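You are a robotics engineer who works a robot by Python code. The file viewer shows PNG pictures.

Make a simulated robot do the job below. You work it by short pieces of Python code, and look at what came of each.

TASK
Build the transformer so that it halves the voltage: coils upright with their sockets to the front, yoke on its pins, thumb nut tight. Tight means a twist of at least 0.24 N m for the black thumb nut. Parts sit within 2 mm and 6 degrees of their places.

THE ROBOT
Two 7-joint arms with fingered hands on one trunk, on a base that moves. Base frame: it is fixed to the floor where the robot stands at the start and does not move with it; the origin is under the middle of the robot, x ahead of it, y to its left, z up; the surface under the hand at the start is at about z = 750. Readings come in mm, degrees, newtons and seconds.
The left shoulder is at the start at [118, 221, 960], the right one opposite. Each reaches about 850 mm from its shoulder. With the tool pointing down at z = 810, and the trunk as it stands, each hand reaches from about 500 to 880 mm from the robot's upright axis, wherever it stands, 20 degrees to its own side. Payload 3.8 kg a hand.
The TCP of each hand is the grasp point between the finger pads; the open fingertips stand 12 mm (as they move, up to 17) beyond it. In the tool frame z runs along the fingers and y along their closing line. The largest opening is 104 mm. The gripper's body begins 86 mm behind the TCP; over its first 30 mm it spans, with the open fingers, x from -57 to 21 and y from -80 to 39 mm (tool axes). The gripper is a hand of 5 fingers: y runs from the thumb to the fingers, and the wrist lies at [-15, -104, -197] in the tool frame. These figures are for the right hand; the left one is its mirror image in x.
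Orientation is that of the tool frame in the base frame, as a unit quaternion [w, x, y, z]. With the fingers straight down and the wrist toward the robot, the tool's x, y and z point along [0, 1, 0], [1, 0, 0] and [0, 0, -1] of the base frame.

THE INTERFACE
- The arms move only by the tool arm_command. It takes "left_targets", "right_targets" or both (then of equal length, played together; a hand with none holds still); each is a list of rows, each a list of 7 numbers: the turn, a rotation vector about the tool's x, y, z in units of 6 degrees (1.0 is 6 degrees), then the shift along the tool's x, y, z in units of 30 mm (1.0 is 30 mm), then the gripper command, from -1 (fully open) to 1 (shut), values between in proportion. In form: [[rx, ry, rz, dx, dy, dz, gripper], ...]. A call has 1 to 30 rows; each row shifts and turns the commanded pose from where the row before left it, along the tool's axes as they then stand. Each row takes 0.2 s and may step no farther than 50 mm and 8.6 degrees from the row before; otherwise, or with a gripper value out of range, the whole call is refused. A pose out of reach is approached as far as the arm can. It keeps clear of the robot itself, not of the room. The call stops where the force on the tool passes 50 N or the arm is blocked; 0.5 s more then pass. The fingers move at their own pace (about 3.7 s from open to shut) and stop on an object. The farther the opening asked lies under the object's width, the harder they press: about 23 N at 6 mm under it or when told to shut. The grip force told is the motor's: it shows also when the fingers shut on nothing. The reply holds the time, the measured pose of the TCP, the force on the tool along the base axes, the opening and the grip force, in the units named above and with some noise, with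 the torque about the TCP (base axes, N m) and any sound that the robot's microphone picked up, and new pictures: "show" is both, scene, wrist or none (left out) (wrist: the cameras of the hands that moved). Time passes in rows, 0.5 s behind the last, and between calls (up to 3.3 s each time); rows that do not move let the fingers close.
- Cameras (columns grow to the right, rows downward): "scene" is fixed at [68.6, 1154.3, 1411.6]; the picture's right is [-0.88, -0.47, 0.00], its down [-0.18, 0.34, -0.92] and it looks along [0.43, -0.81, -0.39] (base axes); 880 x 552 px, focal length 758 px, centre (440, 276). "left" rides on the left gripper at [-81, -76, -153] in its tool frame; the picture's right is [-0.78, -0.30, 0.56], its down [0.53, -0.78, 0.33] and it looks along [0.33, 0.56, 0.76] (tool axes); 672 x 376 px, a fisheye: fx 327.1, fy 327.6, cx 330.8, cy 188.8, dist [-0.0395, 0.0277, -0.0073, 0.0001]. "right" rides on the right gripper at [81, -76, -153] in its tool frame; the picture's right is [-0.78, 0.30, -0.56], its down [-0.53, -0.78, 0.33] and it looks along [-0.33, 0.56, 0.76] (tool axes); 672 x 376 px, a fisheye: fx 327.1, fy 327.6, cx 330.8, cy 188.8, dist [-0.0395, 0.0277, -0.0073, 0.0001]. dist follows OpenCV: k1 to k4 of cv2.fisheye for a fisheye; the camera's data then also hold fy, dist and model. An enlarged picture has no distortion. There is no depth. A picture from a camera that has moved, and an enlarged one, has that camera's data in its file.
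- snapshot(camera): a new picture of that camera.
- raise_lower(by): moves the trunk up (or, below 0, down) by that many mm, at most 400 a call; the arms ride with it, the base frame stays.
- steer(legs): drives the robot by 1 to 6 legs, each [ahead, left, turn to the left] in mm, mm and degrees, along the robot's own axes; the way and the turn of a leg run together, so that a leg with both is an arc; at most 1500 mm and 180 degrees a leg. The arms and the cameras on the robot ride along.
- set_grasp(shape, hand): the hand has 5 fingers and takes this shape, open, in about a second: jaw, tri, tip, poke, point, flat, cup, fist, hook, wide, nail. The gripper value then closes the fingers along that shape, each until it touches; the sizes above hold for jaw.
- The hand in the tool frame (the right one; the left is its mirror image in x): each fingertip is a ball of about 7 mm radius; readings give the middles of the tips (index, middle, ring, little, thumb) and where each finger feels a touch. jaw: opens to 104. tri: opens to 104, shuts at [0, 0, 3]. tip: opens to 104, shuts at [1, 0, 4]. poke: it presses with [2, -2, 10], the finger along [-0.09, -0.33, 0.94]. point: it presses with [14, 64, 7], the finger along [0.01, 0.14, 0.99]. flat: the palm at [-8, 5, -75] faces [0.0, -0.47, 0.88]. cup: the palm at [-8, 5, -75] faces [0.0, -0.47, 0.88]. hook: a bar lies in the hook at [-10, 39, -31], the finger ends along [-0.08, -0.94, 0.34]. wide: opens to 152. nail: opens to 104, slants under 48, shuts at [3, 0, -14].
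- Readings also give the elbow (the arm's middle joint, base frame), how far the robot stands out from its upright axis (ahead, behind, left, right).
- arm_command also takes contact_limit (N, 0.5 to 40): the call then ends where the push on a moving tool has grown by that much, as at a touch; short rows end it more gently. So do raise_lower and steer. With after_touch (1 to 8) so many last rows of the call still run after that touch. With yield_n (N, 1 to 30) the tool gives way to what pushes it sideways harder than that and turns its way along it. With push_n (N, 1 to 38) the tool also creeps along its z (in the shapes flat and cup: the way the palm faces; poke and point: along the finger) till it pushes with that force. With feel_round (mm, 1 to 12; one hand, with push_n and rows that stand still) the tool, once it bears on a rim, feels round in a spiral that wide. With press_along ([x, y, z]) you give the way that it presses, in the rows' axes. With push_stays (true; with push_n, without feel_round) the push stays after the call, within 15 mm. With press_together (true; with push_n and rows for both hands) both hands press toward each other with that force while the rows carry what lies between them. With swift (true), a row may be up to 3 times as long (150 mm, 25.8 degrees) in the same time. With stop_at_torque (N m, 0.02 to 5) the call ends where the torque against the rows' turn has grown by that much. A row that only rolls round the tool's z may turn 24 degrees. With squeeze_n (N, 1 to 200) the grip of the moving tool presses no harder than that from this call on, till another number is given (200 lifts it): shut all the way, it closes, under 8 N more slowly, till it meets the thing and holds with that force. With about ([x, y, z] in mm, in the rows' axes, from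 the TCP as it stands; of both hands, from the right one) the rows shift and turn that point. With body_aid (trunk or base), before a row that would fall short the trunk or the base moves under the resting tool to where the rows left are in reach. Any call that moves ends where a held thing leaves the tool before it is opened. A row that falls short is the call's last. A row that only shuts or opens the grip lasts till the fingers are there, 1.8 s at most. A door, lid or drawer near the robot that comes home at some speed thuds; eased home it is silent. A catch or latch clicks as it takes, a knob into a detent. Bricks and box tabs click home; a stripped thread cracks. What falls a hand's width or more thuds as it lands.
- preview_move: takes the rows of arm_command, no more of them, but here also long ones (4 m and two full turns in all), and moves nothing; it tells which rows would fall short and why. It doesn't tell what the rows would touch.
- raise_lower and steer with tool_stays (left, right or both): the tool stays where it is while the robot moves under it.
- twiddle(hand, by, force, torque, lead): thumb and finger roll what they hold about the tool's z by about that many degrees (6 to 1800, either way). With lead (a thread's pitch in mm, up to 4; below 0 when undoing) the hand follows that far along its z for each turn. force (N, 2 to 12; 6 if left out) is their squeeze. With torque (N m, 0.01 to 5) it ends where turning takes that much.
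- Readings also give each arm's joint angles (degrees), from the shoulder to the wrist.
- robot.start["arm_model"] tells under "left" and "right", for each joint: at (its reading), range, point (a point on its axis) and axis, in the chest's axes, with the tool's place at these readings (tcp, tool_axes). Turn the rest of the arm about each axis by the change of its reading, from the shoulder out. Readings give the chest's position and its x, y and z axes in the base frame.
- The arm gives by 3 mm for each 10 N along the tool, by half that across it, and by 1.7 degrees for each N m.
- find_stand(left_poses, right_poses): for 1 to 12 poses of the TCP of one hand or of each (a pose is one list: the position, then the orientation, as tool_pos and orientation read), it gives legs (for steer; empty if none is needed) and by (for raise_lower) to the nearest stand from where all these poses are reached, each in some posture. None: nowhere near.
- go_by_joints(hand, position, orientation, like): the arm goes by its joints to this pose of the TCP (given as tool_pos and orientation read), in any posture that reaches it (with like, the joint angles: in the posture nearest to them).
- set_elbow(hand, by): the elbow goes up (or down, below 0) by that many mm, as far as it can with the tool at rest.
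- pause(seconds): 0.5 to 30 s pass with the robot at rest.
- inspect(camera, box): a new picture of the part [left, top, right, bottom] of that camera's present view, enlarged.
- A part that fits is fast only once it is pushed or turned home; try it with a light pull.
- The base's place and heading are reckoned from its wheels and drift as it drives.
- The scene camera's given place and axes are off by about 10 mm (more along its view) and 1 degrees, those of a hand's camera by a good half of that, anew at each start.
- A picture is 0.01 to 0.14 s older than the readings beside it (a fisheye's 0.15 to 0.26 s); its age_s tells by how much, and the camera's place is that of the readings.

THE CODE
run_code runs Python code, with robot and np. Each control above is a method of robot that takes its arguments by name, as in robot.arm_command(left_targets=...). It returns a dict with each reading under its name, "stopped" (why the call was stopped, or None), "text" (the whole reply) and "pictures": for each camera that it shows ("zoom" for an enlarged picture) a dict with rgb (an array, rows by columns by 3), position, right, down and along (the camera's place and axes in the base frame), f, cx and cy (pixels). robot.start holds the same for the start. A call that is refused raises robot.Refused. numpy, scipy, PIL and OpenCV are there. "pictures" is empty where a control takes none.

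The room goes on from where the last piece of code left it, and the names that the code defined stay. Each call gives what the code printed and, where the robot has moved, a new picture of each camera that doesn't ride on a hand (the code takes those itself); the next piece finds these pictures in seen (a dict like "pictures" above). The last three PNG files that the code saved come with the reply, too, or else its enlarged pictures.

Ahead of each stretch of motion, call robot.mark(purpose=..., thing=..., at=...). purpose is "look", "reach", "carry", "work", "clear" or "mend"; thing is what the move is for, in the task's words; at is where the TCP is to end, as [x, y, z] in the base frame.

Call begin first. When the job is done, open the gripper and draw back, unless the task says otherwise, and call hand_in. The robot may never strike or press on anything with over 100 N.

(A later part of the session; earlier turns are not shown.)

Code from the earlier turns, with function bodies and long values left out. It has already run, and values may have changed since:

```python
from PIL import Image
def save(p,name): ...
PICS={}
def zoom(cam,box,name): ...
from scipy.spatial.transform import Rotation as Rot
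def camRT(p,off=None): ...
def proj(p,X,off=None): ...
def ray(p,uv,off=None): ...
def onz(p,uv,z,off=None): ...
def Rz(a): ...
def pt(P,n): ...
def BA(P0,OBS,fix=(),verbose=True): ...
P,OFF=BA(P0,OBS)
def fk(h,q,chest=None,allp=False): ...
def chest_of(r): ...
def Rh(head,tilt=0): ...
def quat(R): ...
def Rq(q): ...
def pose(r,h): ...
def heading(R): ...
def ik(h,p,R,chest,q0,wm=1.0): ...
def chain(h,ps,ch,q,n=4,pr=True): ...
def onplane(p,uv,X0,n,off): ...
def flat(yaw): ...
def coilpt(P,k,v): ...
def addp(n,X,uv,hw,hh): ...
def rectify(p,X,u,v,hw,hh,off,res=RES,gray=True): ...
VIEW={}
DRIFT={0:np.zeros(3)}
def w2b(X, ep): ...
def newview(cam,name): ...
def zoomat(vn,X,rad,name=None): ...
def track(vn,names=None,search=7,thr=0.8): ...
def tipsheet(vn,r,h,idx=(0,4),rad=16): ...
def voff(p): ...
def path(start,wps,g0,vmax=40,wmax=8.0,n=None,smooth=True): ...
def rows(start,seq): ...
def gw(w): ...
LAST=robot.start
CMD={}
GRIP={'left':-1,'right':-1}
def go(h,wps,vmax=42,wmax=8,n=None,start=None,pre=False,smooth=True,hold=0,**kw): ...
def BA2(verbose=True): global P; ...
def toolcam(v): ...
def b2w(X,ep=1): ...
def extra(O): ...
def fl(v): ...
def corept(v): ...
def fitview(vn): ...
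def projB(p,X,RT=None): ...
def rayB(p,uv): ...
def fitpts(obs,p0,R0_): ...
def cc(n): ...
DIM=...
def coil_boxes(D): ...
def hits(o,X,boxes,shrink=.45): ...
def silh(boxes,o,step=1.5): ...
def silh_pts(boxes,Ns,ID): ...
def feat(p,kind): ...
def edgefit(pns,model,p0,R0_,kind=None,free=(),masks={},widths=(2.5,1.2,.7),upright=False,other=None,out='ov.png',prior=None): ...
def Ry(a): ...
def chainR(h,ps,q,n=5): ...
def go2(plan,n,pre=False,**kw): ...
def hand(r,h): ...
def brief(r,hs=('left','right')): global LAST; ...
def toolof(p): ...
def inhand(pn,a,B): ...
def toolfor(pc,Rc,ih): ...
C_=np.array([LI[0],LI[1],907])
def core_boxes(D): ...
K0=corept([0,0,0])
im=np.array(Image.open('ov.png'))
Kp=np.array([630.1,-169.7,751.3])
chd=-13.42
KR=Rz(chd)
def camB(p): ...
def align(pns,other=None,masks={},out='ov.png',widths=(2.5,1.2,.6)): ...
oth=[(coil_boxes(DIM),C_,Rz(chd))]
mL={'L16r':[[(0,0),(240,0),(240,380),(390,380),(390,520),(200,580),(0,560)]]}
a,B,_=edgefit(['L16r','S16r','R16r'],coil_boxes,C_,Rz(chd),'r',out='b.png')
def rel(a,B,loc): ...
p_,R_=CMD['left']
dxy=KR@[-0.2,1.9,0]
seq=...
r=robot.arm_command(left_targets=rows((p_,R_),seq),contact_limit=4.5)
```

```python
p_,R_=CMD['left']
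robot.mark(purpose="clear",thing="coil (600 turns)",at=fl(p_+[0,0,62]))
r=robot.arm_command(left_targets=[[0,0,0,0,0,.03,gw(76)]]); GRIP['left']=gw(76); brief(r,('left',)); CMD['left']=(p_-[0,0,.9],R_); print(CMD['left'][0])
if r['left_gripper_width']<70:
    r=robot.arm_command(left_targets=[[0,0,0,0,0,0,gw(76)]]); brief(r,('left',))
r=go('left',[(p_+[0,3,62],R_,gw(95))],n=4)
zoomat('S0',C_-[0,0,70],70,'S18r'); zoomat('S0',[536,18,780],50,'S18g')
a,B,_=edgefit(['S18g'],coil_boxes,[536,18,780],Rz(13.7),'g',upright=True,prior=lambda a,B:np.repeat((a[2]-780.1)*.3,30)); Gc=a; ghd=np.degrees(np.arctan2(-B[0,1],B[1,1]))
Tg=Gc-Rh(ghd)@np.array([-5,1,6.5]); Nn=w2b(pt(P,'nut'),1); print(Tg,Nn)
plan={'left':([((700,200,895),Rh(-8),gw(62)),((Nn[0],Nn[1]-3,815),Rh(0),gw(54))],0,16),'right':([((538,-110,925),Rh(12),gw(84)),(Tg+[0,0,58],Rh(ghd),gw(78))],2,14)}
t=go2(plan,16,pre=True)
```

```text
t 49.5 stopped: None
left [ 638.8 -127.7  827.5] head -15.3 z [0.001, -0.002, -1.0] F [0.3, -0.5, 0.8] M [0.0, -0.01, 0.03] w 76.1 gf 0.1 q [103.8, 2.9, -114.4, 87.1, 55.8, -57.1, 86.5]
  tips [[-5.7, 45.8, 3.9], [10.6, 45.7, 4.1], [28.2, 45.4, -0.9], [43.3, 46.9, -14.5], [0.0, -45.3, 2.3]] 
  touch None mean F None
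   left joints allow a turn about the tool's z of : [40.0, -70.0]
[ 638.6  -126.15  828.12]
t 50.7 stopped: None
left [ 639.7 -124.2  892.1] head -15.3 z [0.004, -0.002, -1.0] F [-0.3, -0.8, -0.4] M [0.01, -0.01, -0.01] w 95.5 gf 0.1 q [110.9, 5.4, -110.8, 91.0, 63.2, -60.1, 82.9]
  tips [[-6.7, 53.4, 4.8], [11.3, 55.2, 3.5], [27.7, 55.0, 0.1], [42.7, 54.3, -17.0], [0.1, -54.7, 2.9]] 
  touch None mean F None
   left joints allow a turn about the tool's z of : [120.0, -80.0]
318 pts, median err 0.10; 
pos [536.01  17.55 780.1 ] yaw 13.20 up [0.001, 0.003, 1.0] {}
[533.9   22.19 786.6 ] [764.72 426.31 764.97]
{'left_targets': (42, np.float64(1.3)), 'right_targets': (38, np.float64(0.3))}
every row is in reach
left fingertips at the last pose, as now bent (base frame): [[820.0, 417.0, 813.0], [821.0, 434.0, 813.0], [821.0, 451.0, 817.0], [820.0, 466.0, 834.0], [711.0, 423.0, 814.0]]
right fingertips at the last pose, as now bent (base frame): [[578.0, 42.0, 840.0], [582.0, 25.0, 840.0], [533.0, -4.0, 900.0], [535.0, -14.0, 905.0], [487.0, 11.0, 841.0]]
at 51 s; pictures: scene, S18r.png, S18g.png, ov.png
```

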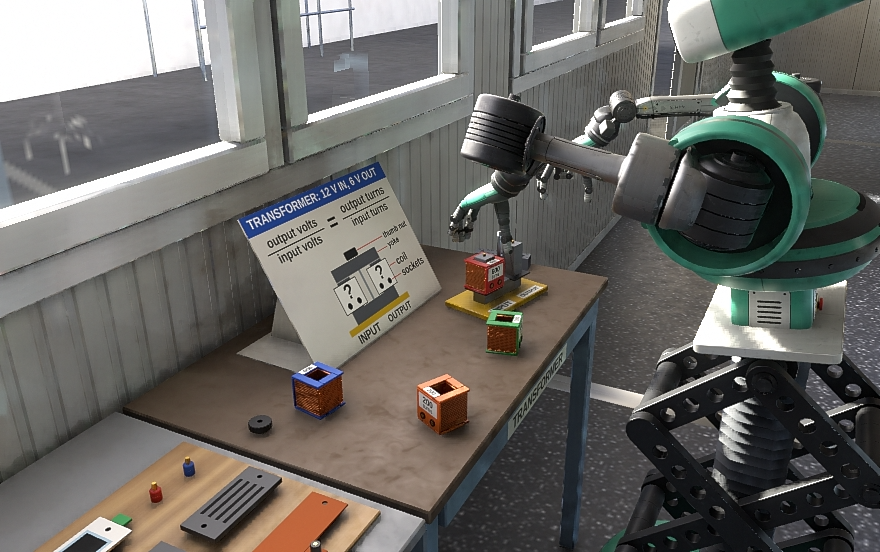

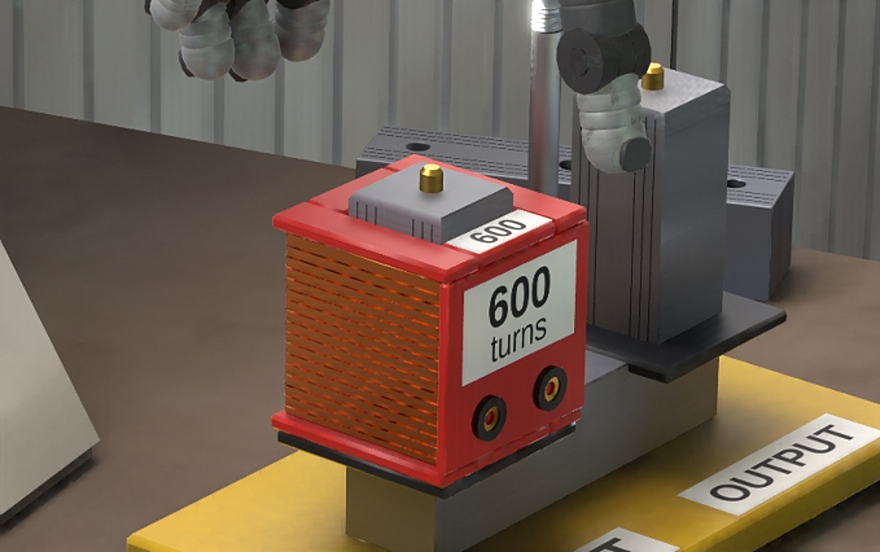

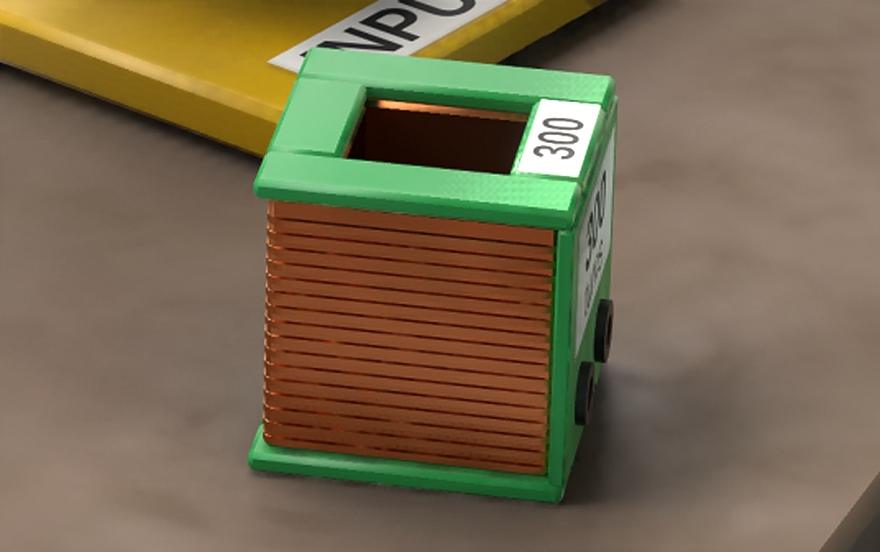

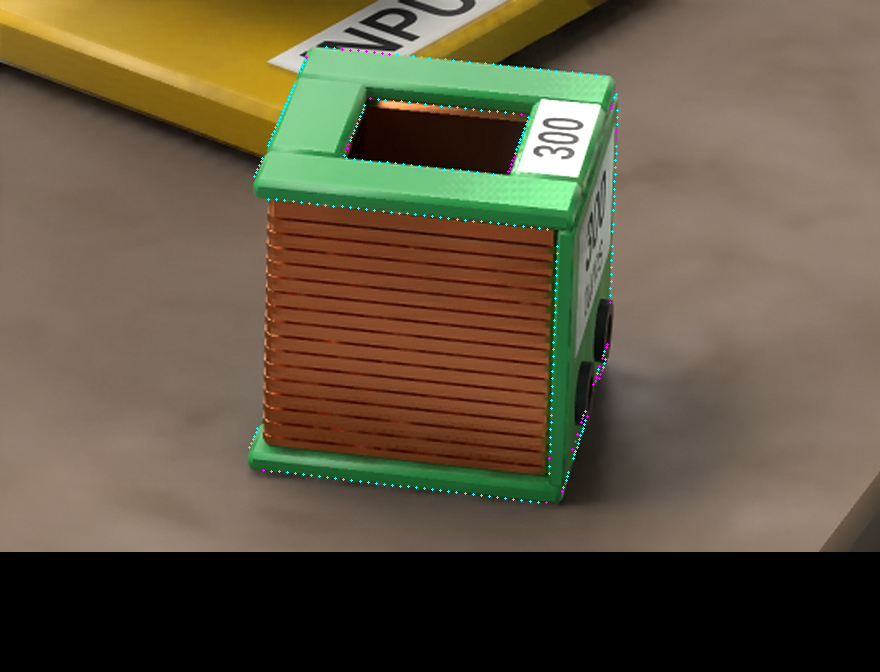

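```python
robot.mark(purpose="reach",thing="coil (300 turns)",at=fl(Tg))
r=robot.set_grasp(shape='tip',hand='left'); brief(r,('left',)); GRIP['left']=-1
r=robot.set_grasp(shape='jaw',hand='right'); brief(r,('right',)); GRIP['right']=-1
CMD['right']=(np.array([566.3,-384,923]),CMD['right'][1])
r=go2(plan,16); print(CMD['left'][0],CMD['right'][0],r['left_elbow'])
newview('left','L19'); newview('right','R19'); zoomat('L19',Nn+[0,0,10],45,'L19n'); zoomat('R19',Gc,55,'R19g'); zoomat('S0',Nn+[0,0,30],50,'S19n')
a,B,_=edgefit(['R19g'],coil_boxes,Gc,Rz(ghd),'g',widths=(4,2.5,1.2,.7)); print(inhand('R19g',a,B)[0])
Image.fromarray(PICS['L19n']['rgb']).save('a.png')
```

```text
t 51.6 stopped: None
left [ 639.5 -124.3  891.9] head -15.3 z [0.004, -0.002, -1.0] F [-0.6, 0.5, 0.0] M [0.02, 0.03, 0.03] w 96.0 gf 0.1 q [110.9, 5.3, -110.8, 91.0, 63.2, -60.2, 82.9]
  tips [[-0.2, 55.7, 3.3], [9.7, -3.1, -41.9], [25.6, -7.3, -50.6], [36.3, -9.3, -53.7], [-0.1, -58.6, 2.3]] 
  touch None mean F None
t 52.5 stopped: None
right [ 566.6 -383.8  922.5] head 10.0 z [-0.002, 0.004, -1.0] F [0.1, -0.4, -0.3] M [0.01, 0.01, 0.0] w 96.2 gf 0.0 q [97.2, 100.8, -92.0, 122.7, -100.7, 51.0, -164.5]
  tips [[6.0, 59.1, 3.3], [-10.7, 59.1, 3.6], [-26.9, 51.2, 2.4], [-45.4, 49.2, -14.5], [1.3, -59.3, 2.0]] 
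  touch None mean F None
t 56.2 stopped: None
left [765.8 424.5 815.8] head -0.3 z [0.001, -0.001, -1.0] F [0.0, 0.2, 0.4] M [-0.03, -0.02, 0.04] w 54.6 gf 0.1 q [100.9, 57.5, -116.5, 68.0, 91.9, -31.2, 13.9]
  tips [[-0.6, 34.7, 3.8], [9.0, -4.2, -46.8], [24.7, -7.0, -54.9], [35.5, -7.7, -61.8], [-0.4, -34.5, 3.5]] 
  touch None mean F None
right [532.7  24.1 843.7] head 13.1 z [-0.002, 0.004, -1.0] F [1.0, 0.5, -0.6] M [-0.01, -0.01, 0.0] w 76.4 gf 0.1 q [87.9, 30.2, -98.5, 124.2, -142.7, 80.4, -92.3]
  tips [[6.1, 46.1, 3.9], [-11.0, 46.4, 3.8], [-27.0, 47.5, -0.2], [-43.2, 47.0, -14.3], [-1.0, -46.8, 3.2]] 
  touch None mean F None
   left joints allow a turn about the tool's z of : [0.0, -100.0]
   right joints allow a turn about the tool's z of : [290.0, -60.0]
[764.72 423.31 815.  ] [533.9   22.19 844.6 ] [354.6, 456.5, 1131.2]
277 pts, median err 0.08; 
pos [537.98  20.13 779.96] yaw 13.81 up [0.003, 0.001, 1.0] {}
[-6.91  2.5  65.75]
at 56 s; pictures: scene, S19n.png, ov.png, a.png
```

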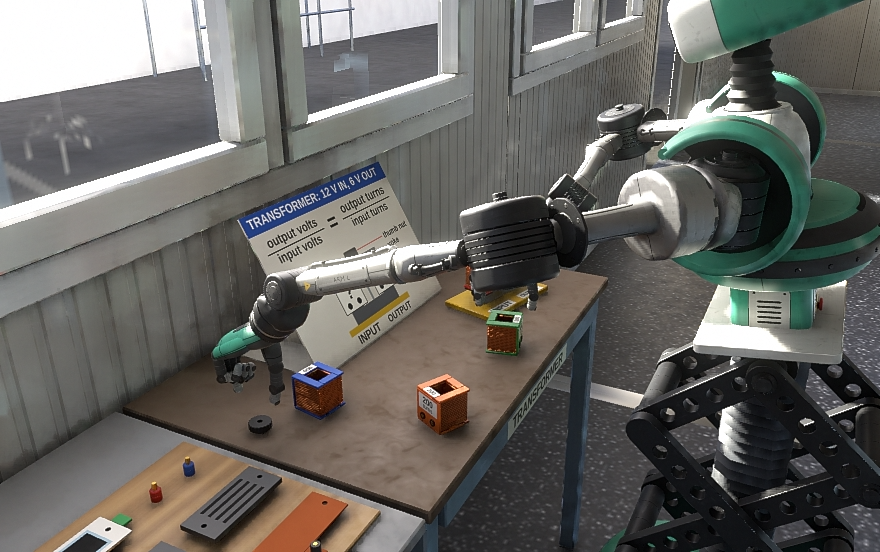

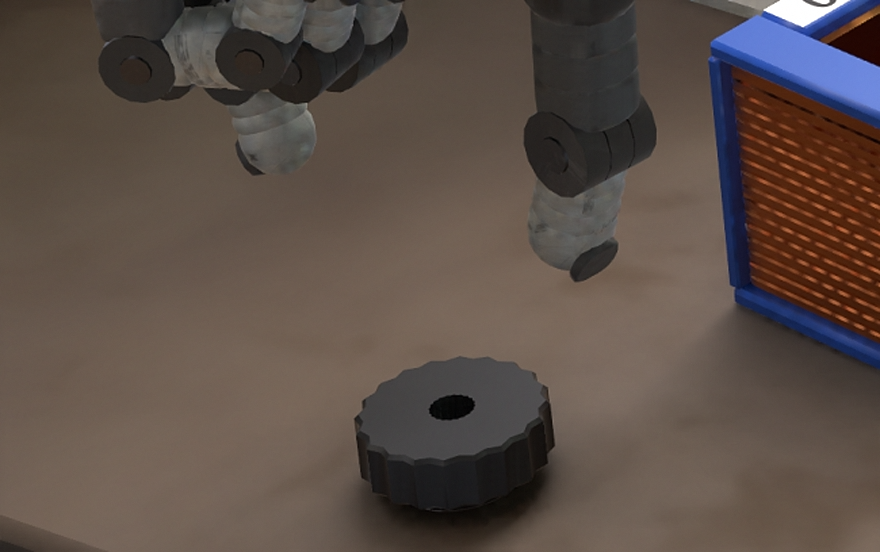

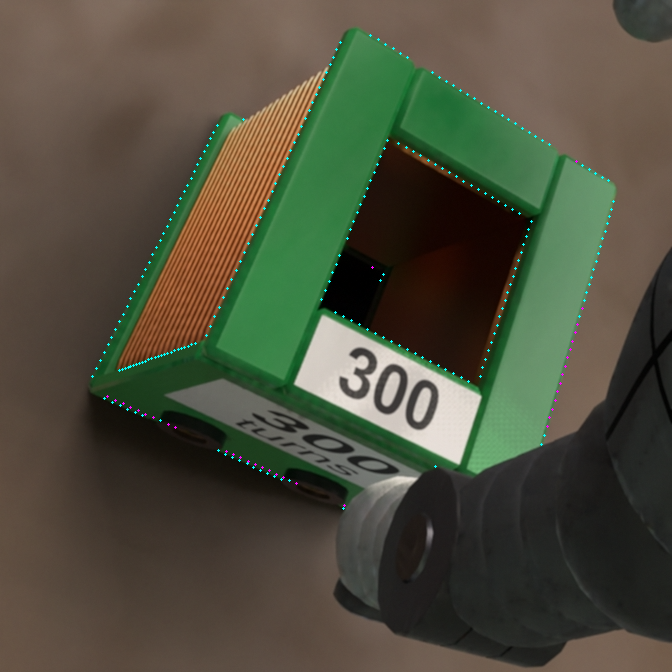

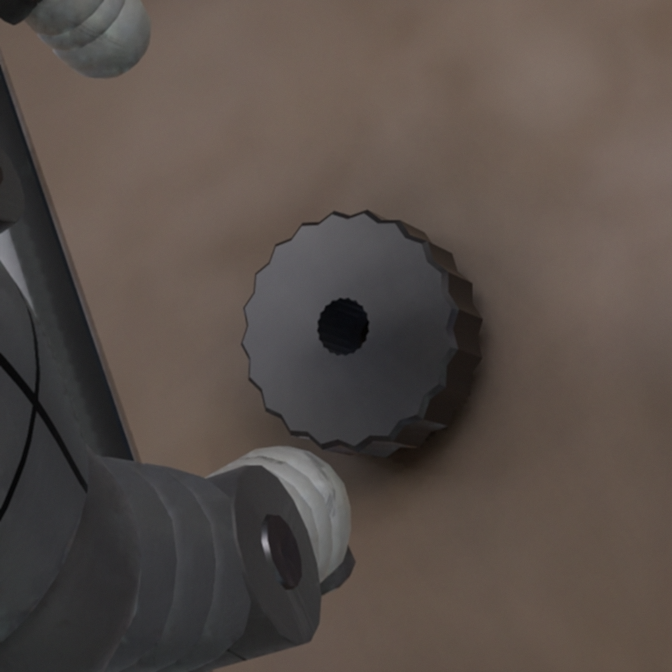

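```python
p_,R_=CMD['right']; Tg=p_+R_@np.array([-1.6,1.2,59.0]); Rg=Rh(13.7); Gc=np.array([536.8,18.5,780.1])
robot.mark(purpose="reach",thing="coil (300 turns)",at=fl(Tg))
r=go('right',[(Tg,Rg,gw(75))],n=5)
assert not r['stopped'] and not r.get('right_touch')
r=robot.arm_command(right_targets=[[0,0,0,0,0,0,1]]*2,squeeze_n=16); GRIP['right']=1; brief(r,('right',))
newview('right','R20'); zoomat('R20',Gc+[0,0,5],55,'R20g')
robot.mark(purpose="carry",thing="coil (300 turns)",at=fl(corept([0,-48,165])))
r=go('right',[(Tg+[0,0,10],Rg,1)],n=3,hold=1)
newview('right','R21'); zoomat('R21',Gc+[0,0,15],55,'R21g')
ref=None
for pn,dz in(('R20g',0),('R21g',9)):
    a,B,_=edgefit([pn],coil_boxes,Gc+[0,0,dz],Rz(13.7),'g',widths=(4,2.5,1.2,.7)); ih=inhand(pn,a,B); ref=ref or ih
    print('in hand',ih[0],np.degrees(Rot.from_matrix(ih[1]@ref[1].T).as_rotvec()))
```

```text
t 57.6 stopped: None
right [537.5  18.5 786. ] head 13.6 z [-0.002, 0.001, -1.0] F [-0.1, -0.4, -0.8] M [0.01, -0.02, 0.01] w 74.0 gf 0.0 q [82.9, 30.0, -103.8, 119.5, -150.8, 74.7, -90.9]
  tips [[6.0, 45.4, 3.3], [-11.4, 44.8, 4.3], [-26.6, 45.9, 0.3], [-43.6, 46.1, -13.9], [0.0, -46.0, 3.1]] 
  touch None mean F None
   right joints allow a turn about the tool's z of : [300.0, -60.0]
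t 59.5 stopped: None
right [536.5  18.4 786.4] head 13.6 z [-0.002, 0.004, -1.0] F [-0.4, 0.4, -0.6] M [0.01, 0.04, 0.03] w 48.7 gf 15.6 q [82.9, 30.0, -103.8, 119.6, -150.9, 74.7, -90.8]
  tips [[6.1, 29.8, 4.6], [-10.7, 29.7, 4.0], [-27.4, 29.3, -0.9], [-43.3, 28.0, -12.0], [0.7, -35.0, 2.7]] 
  touch [[6.0, 25.8, 3.7], [-11.0, 24.8, 3.5], [-27.5, 25.1, -0.1], None, [-0.4, -30.4, 3.1]] mean F [-0.23, -0.19, 0.18]
   right joints allow a turn about the tool's z of : [300.0, -60.0]
t 60.6 stopped: None
right [535.8  18.9 796.1] head 13.6 z [-0.002, 0.004, -1.0] F [-0.4, -0.5, -4.0] M [0.01, -0.03, 0.02] w 48.1 gf 16.3 q [83.8, 30.2, -102.9, 120.5, -149.5, 75.7, -91.1]
  tips [[6.1, 29.8, 4.6], [-10.7, 29.7, 4.0], [-27.4, 29.3, -0.9], [-43.4, 26.4, -11.9], [0.4, -35.5, 2.8]] 
  touch [[7.0, 25.9, 4.9], [-11.0, 24.6, 3.5], [-27.8, 25.2, 0.2], None, [0.3, -30.4, 3.4]] mean F None
   right joints allow a turn about the tool's z of : [300.0, -60.0]
210 pts, median err 0.07; 
pos [537.35  16.7  781.35] yaw 12.34 up [0.001, 0.007, 1.0] {}
in hand [-2.1  -0.3   5.35] [0. 0. 0.]
213 pts, median err 0.08; 
pos [536.1   17.02 790.36] yaw 12.30 up [-0.006, 0.028, 1.0] {}
in hand [-2.01 -0.45  5.79] [-0.11 -1.18  0.03]
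at 61 s; pictures: scene, R20g.png, R21g.png, ov.png
```

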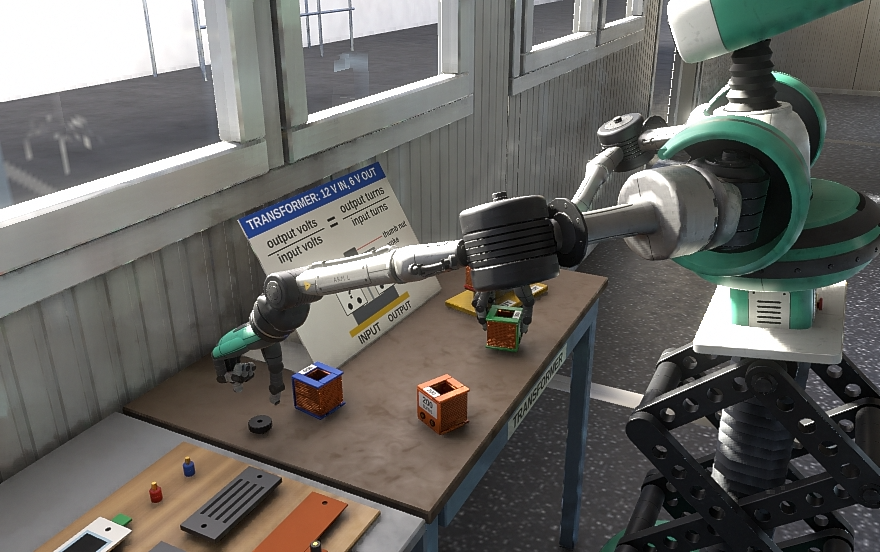

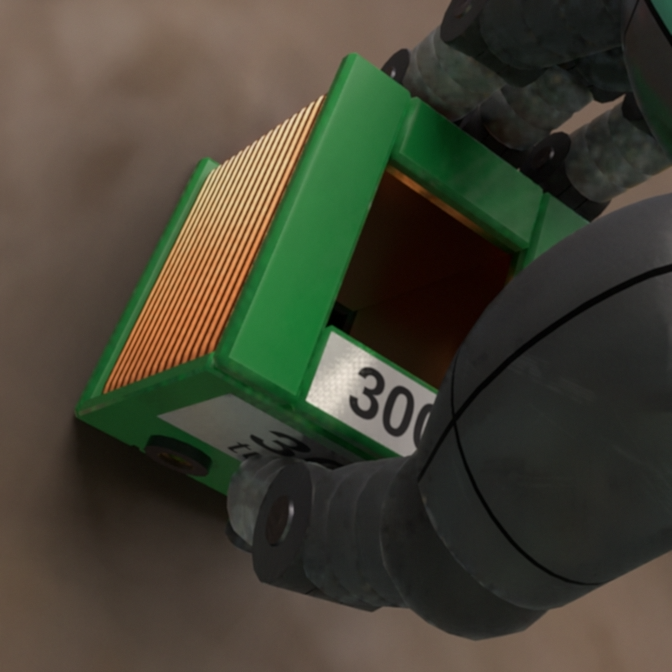

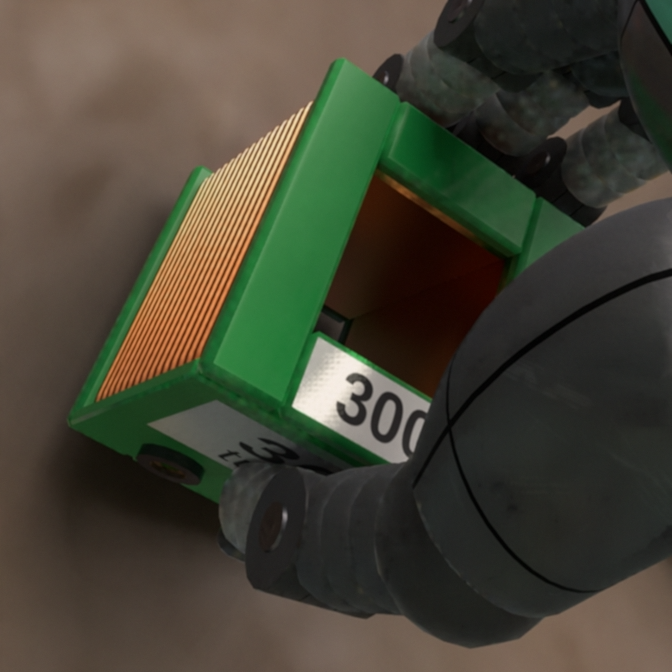

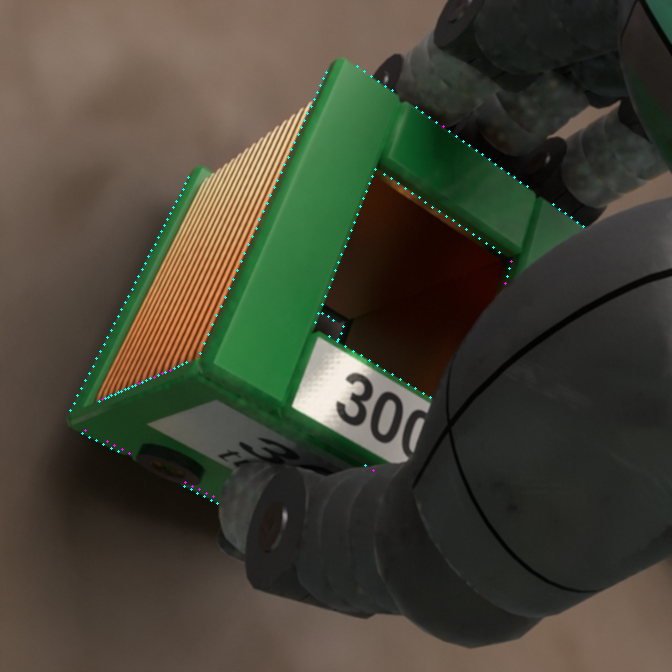

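```python
newview('right','R22'); zoomat('R22',Gc+[0,0,15],55,'R22g'); zoomat('S0',Gc+[0,0,15],50,'S22g')
a,B,_=edgefit(['R22g'],coil_boxes,a,B,'g'); ih=inhand('R22g',a,B)
print('in hand',ih[0],np.degrees(Rot.from_matrix(ih[1]@ref[1].T).as_rotvec()), VIEW['R21']['position'],VIEW['R22']['position'])
a2,B2,_=edgefit(['S22g'],coil_boxes,a,B,'g',prior=lambda q,B:np.repeat((q[1]-a[1])*.3,30))
ihg=ih; LO=Kp+KR@[0,-48.15,0]
wp=[(*toolfor([530,-25,818],Rz(7),ihg),1),(*toolfor([535,-150,868],Rz(-6),ihg),1),(*toolfor([570,-210,910],Rz(-12),ihg),1),(*toolfor([LO[0],LO[1],907],Rz(chd),ihg),1)]
go('right',wp,n=20,vmax=20,wmax=6.5,pre=True); print(CMD['right'][0])
```

```text
211 pts, median err 0.07; 
pos [536.11  17.02 790.35] yaw 12.30 up [-0.006, 0.028, 1.0] {}
in hand [-2.02 -0.44  5.8 ] [-0.12 -1.18  0.04] [443.2  79.4 949.4] [443.2  79.4 949.4]
282 pts, median err 0.13; 
pos [536.32  17.07 789.36] yaw 11.88 up [-0.004, 0.026, 1.0] {}
20 rows every row is in reach
right fingertips at the last pose, as now bent (base frame): [[650.0, -216.0, 909.0], [646.0, -233.0, 909.0], [643.0, -249.0, 912.0], [636.0, -263.0, 924.0], [585.0, -208.0, 910.0]]
[535.43  20.91 795.6 ]
at 61 s; pictures: scene, R22g.png, S22g.png, ov.png
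```

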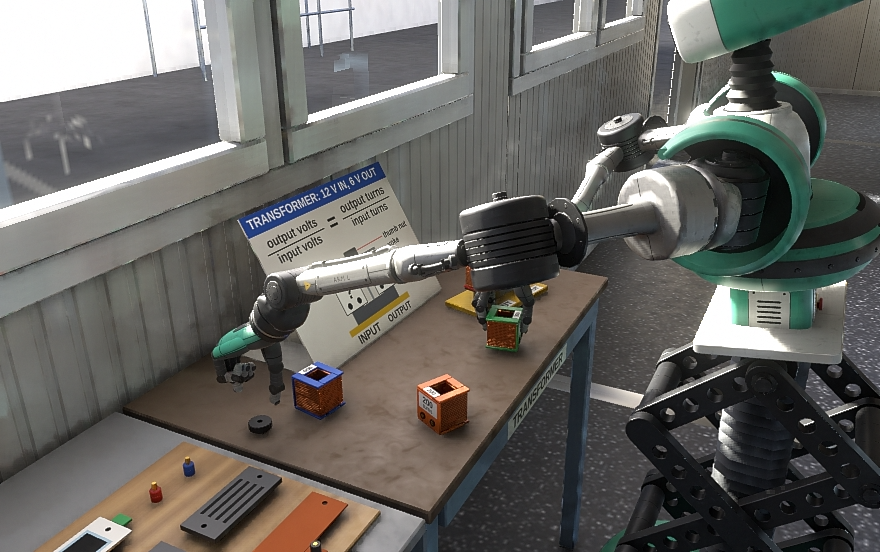

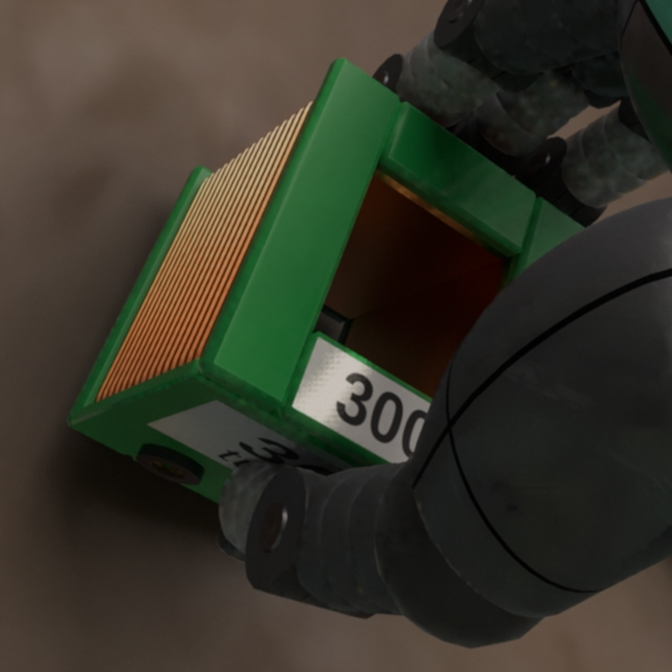

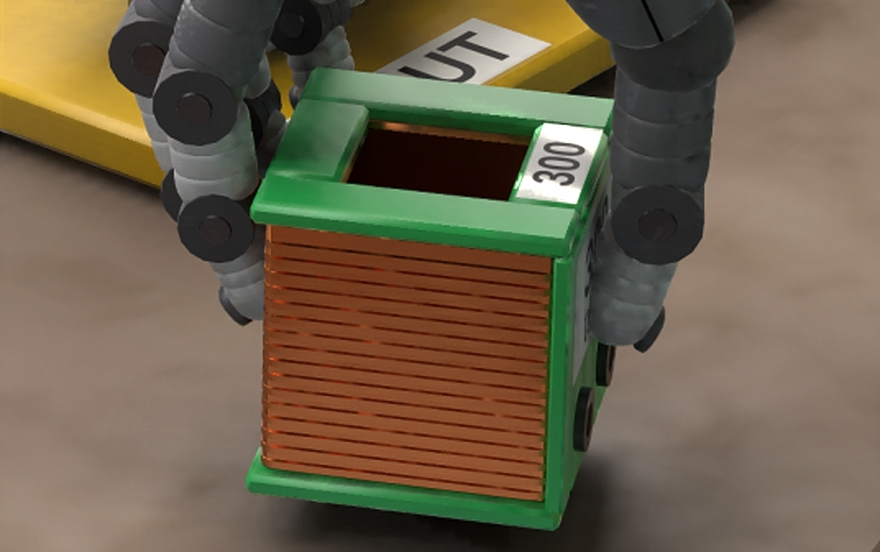

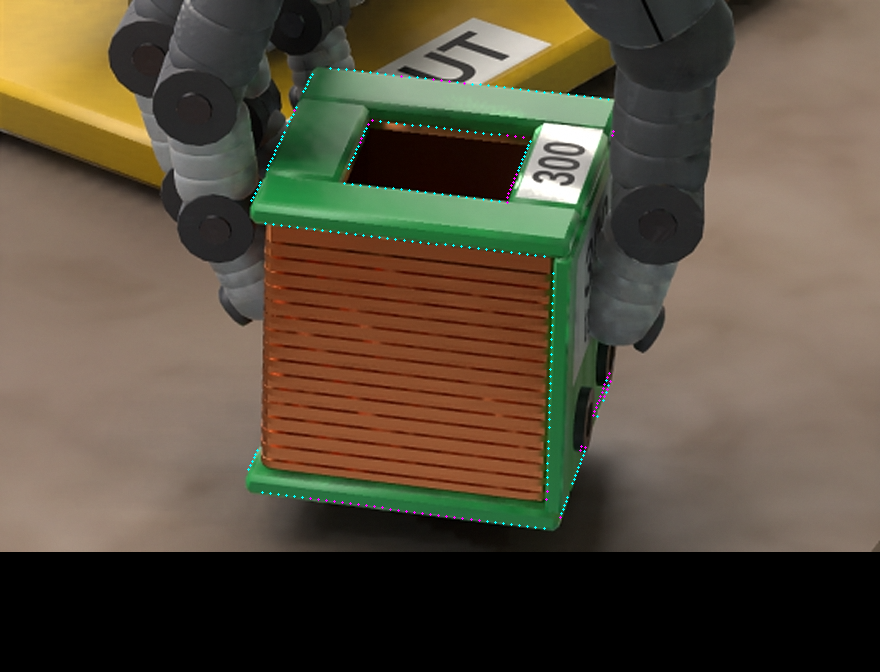

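```python
CMD['right']=(CMD['right'][0]+[.5,-1,0],CMD['right'][1])
robot.mark(purpose="carry",thing="coil (300 turns)",at=fl(wp[-1][0]))
r=go('right',wp,n=20,vmax=20,wmax=6.5,hold=2); print(CMD['right'] and CMD['right'][0])
C_=np.array([LO[0],LO[1],907])
newview('right','R23'); zoomat('R23',C_,52,'R23g'); zoomat('R23',Kp+[-15,0,50],105,'R23k'); save(VIEW['R23'],'a.png')
```

```text
t 65.1 stopped: None
right [ 620.3 -214.3  913.8] head -11.9 z [0.008, 0.032, -0.999] F [-0.3, 0.6, -4.5] M [0.03, -0.03, -0.03] w 47.6 gf 16.0 q [97.0, 67.1, -93.3, 125.6, -128.9, 74.2, -102.6]
  tips [[6.1, 29.8, 4.6], [-9.9, 30.6, 4.2], [-27.8, 29.5, 0.2], [-43.4, 26.4, -11.9], [-0.1, -36.3, 2.7]] 
  touch [[6.3, 25.2, 3.5], [-10.1, 25.1, 3.6], [-27.0, 25.4, -0.3], None, [0.2, -30.8, 2.4]] mean F [0.22, 0.5, -4.13]
   right joints allow a turn about the tool's z of : [300.0, -40.0]
[ 619.73 -214.83  912.87]
at 65 s; pictures: scene, R23g.png, R23k.png, a.png
```

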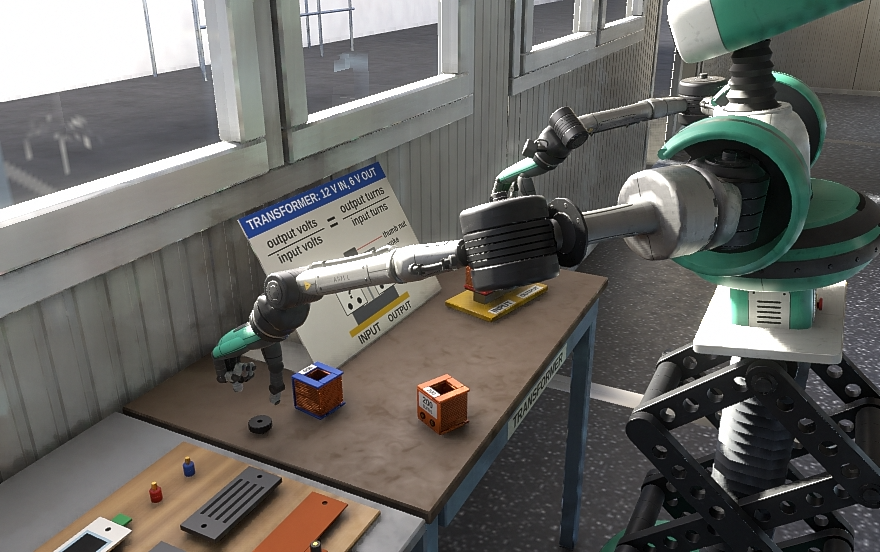

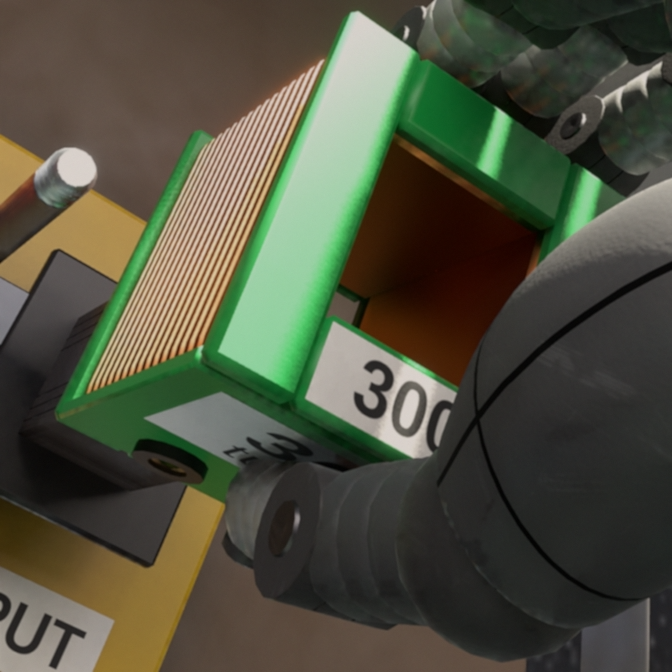

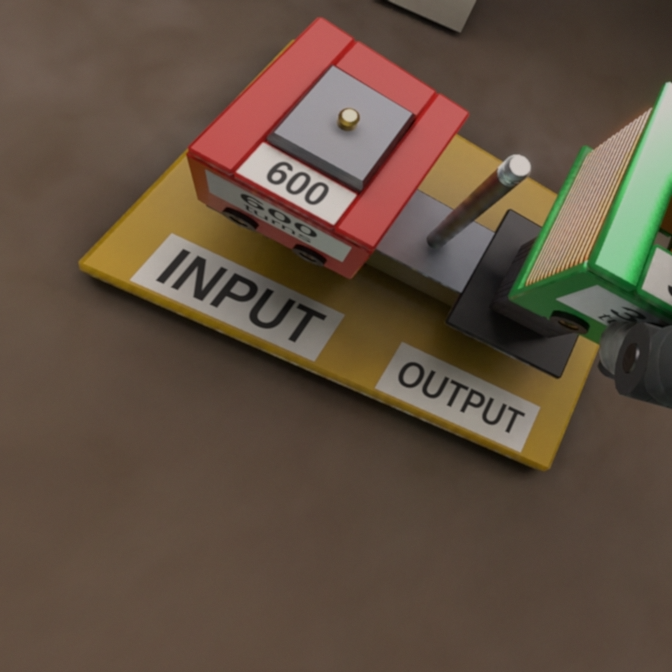

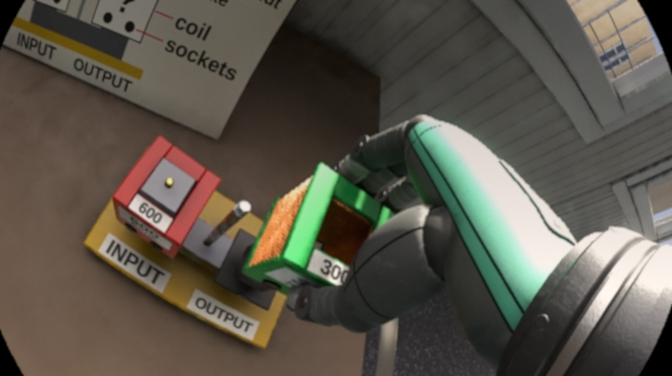

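```python
RED=Kp+KR@[0,48.15,73]
oth=[(coil_boxes(DIM),C_,Rz(chd)),(coil_boxes(DIM)[:12],RED,KR)]
mk={'R23g':[[(215,450),(450,450),(450,0),(672,0),(672,672),(215,672)]],'R23k':[[(595,315),(672,315),(672,410),(595,410)]]}
align(['R23k','R23g'],oth,mk,'ov.png')
a,B,_=edgefit(['R23g'],coil_boxes,C_,Rz(chd),'g',out='ov2.png',widths=(4,2.5,1.2,.7)); rel(a,B,[0,0,-30]); ih=inhand('R23g',a,B)
print('in hand',ih[0],np.degrees(Rot.from_matrix(ih[1]@ref[1].T).as_rotvec()))
a1,B1,_=edgefit(['R23g'],coil_boxes,a,B,None,out='ov2.png',widths=(.7,.5),masks={'R23g':[[(220,460),(435,460),(490,300),(672,170),(672,672),(220,672)]]}); rel(a1,B1,[0,0,-30])
ar,Br,_=edgefit(['R23k'],coil_boxes,RED,KR,'r',out='ov3.png'); rel(ar,Br,[0,0,-30])
print(projB(PICS['R23k'],[Kp+KR@[0,48.15,115.7],Kp+[0,0,148.6]]),projB(PICS['R23g'],Kp+[0,0,148.6]))
```

```text
566 pts, median err 0.11; 160 pts, median err 0.10; 
pos [ 629.56 -168.84  754.35] yaw -13.41 up [0.002, 0.0, 1.0] {}
193 pts, median err 0.10; 
pos [ 618.43 -216.02  907.9 ] yaw -12.64 up [-0.002, -0.001, 1.0] {}
in core frame: point [ -0.56 -47.71 126.6 ] turn [ 0.1  -0.08  0.78]
in hand [-1.87 -0.7   5.62] [-0.09 -1.05 -0.53]
237 pts, median err 0.07; 
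pos [ 618.58 -216.12  907.59] yaw -12.56 up [-0.002, -0.001, 1.0] {}
in core frame: point [ -0.39 -47.79 126.29] turn [ 0.07 -0.08  0.86]
263 pts, median err 0.14; 
pos [ 641.26 -123.06  825.27] yaw -14.97 up [-0.001, 0.012, 1.0] {}
in core frame: point [ 0.14 47.6  43.97] turn [-0.68 -0.21 -1.54]
[[349.9  115.01]
 [520.53 164.79]] [[ 77.59 166.19]]
at 65 s; pictures: ov.png, ov2.png, ov3.png
```

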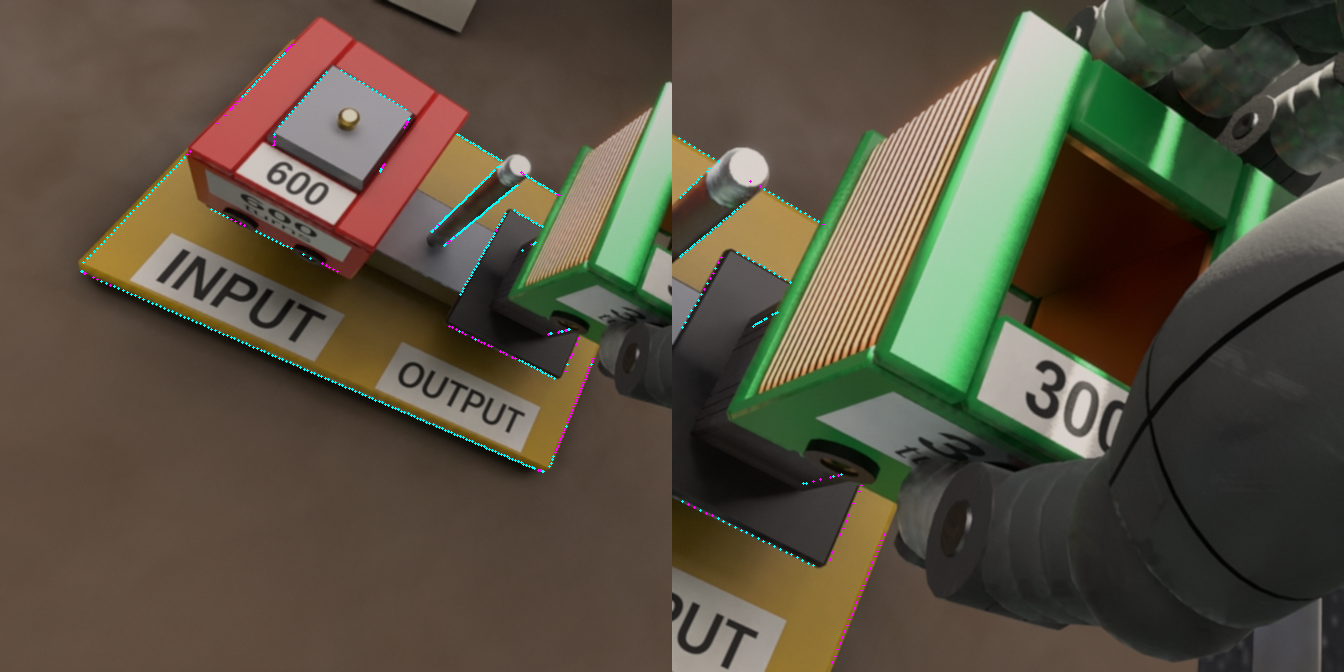

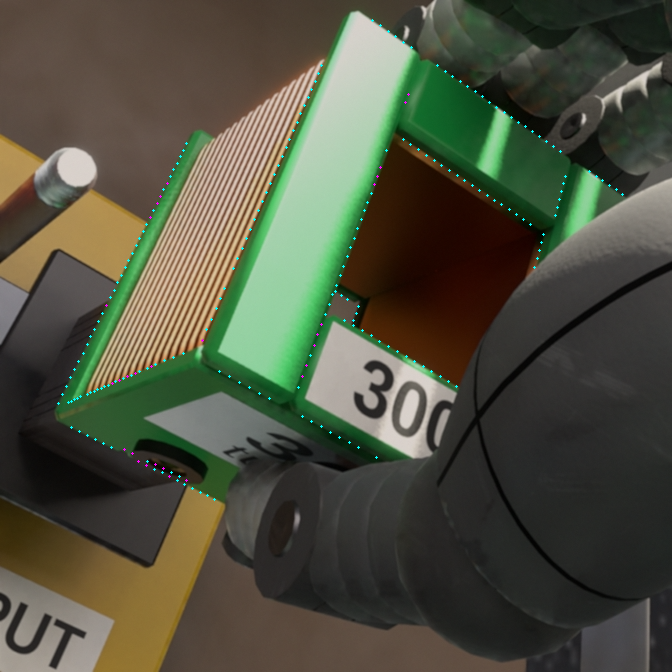

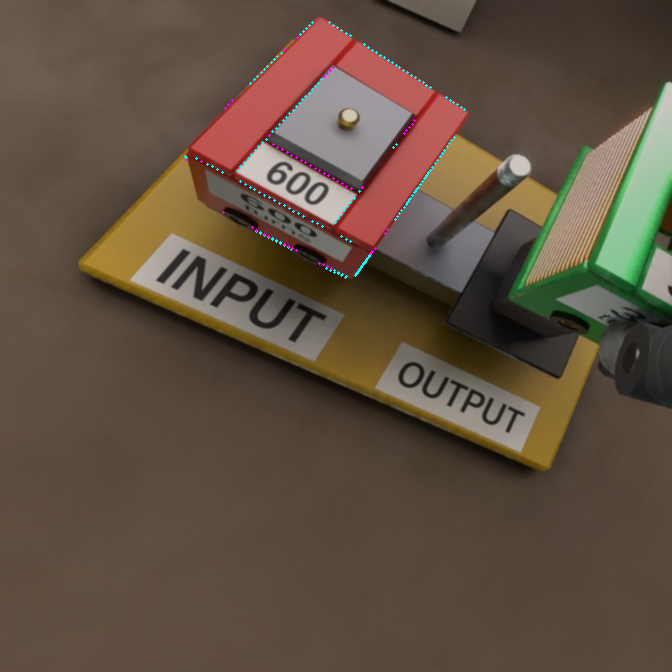

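```python
p_,R_=CMD['right']; dxy=KR@[0.1,0,0]; R1=Rz(-0.6)@R_
robot.mark(purpose="carry",thing="coil (300 turns)",at=fl(p_+dxy-[0,0,83]))
seq=[(p_+dxy*.6-[0,0,2.5],R1,1),(p_+dxy-[0,0,6],R1,1)]+[(p_+dxy-[0,0,z],R1,1) for z in list(np.arange(10,79,4.8))+[80,82,83.3,84.2]]
r=robot.arm_command(right_targets=rows((p_,R_),seq),contact_limit=4.5); brief(r,('right',))
CMD['right']=None if r['stopped'] else seq[-1][:2]
newview('right','R24'); zoomat('R24',C_-[0,-10,85],70,'R24g'); zoomat('S0',C_-[0,0,120],50,'S24g');
```

```text
t 70.0 stopped: stopped in row 21 (right hand): the force on the tool changed by as much as was asked; the commanded pose now lies on the row's line, as far along as the tool got
right [ 617.9 -214.5  831. ] head -12.3 z [0.008, 0.032, -0.999] F [-0.8, 0.1, -0.6] M [0.01, 0.02, 0.01] w 47.2 gf 15.7 q [87.7, 64.9, -97.9, 122.1, -141.3, 67.5, -96.1]
  tips [[6.1, 29.8, 4.6], [-9.9, 30.6, 4.2], [-27.8, 29.5, 0.2], [-43.4, 26.4, -11.9], [0.7, -35.2, 2.6]] 
  touch [[5.0, 25.2, 3.7], [-10.4, 25.0, 3.4], [-27.5, 24.6, 0.1], None, [0.8, -30.3, 2.9]] mean F None
   right joints allow a turn about the tool's z of : [300.0, -50.0]
   stopped in row 21 (right hand) : the force on the tool changed by as much as was asked; the commanded pose now lies on the row's line, as far along as the tool got
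at 70 s; pictures: scene, R24g.png, S24g.png
```

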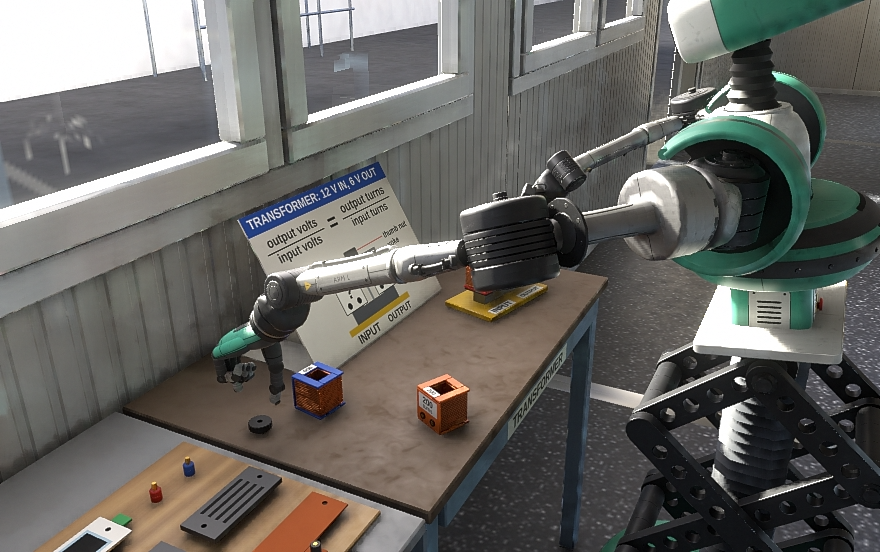

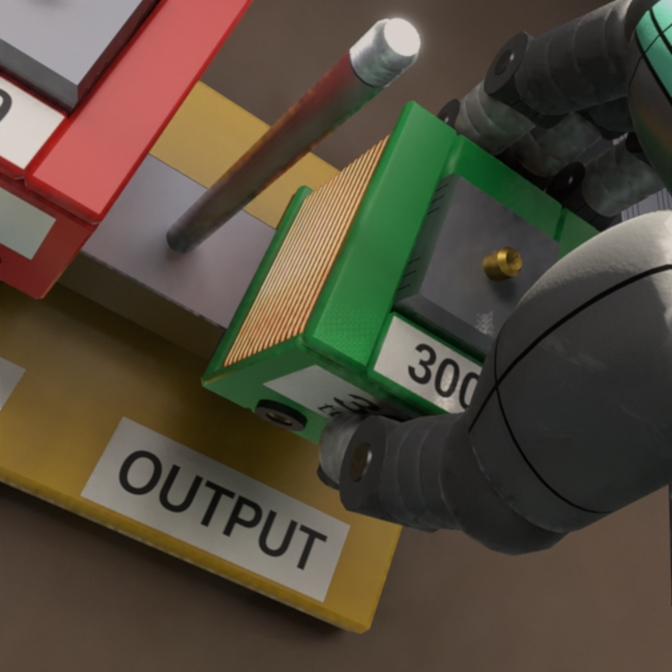

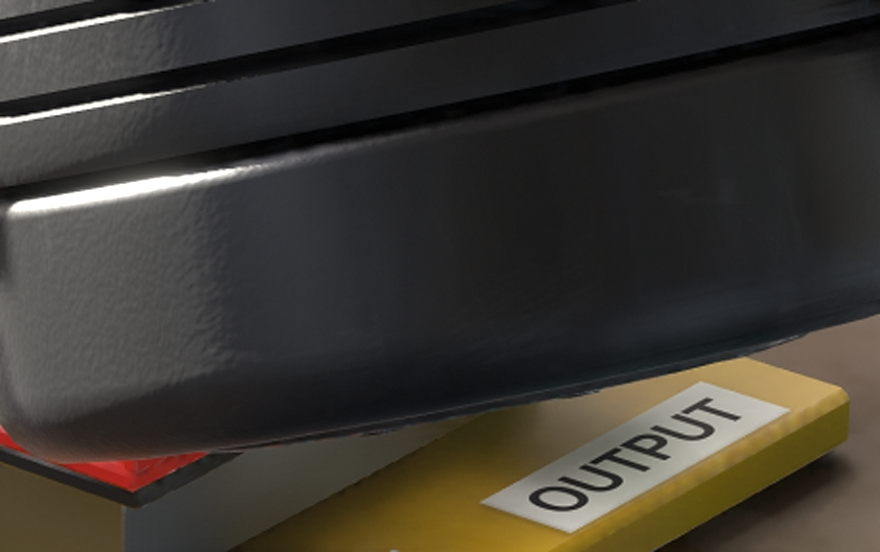

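```python
def tri(obs):
    A=np.zeros((3,3)); b=np.zeros(3); rs=[rayB(PICS[pn],uv) for pn,uv in obs]
    for t,d in rs: M=np.eye(3)-np.outer(d,d); A+=M; b+=M@t
    X=np.linalg.solve(A,b); return X,[round(float(np.linalg.norm(np.cross(X-t,d))),2) for t,d in rs]
def onzB(pn,uv,z): t,d=rayB(PICS[pn],uv); return t+d*(z-t[2])/d[2]
def yoke_boxes(D): return [((-D['yw'],-D['yl'],-D['yh']),(D['yw'],D['yl'],D['yh']),0.01,1)]
Yc=w2b(pt(P,'yh.0'),1); Yc[2]=764.4
Yc,YR,D_=edgefit(['R8yoke','R0yoke','L0core'],yoke_boxes,Yc,Rz(-81.2),None,free=('yw','yl','yh'),upright=True,widths=(1.5,1,.6))
hs=np.array([onzB('R8yoke',uv,778.4) for uv in[(479,151.5),(384,322),(273.5,519.5)]]); print(hs,np.linalg.norm(hs[0]-hs[2]),np.degrees(np.arctan2(*(hs[0]-hs[2])[[1,0]])))
print([np.linalg.norm(onzB('R8yoke',a,778.4)-onzB('R8yoke',b,778.4)) for a,b in[((253.5,519.5),(293.5,519.5)),((362,322),(406,322))]])
print(tri([('L19n',(343.5,326.5)),('S19n',(452,407.5))]),onzB('L19n',(343.5,326.5),764.7),toolof(PICS['L19n'])[0])
newview('left','L25'); zoomat('L25',Nn+[0,0,10],45,'L25n'); print(toolof(PICS['L25n'])[0],LAST['left_tool_pos'])
print(np.linalg.norm(onzB('L19n',(368,210),764.2)-onzB('L19n',(325,449),764.2)),np.linalg.norm(onzB('L19n',(343.5,298),764.7)-onzB('L19n',(343.5,355),764.7)))
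```

```text
204 pts, median err 0.03; 194 pts, median err 0.08; 157 pts, median err 0.17; 
pos [ 694.32 -345.15  764.4 ] yaw -81.13 up [-0.0, 0.0, 1.0] {'yw': np.float64(14.9), 'yl': np.float64(62.97), 'yh': np.float64(15.09)}
[[ 742.93 -337.87  778.4 ]
 [ 695.26 -345.28  778.4 ]
 [ 647.52 -352.63  778.4 ]] 96.53956307122453 8.789068907814796
[np.float64(7.467421178207307), np.float64(9.319406774097162)]
(array([764.04, 426.99, 765.45]), [0.08, 0.08]) [764.38 427.31 764.7 ] [765.37 424.88 816.47]
[765.14 425.29 816.52] [765.8, 424.2, 815.8]
35.66408377471357 8.396238571605558
at 70 s; pictures: L25n.png
```

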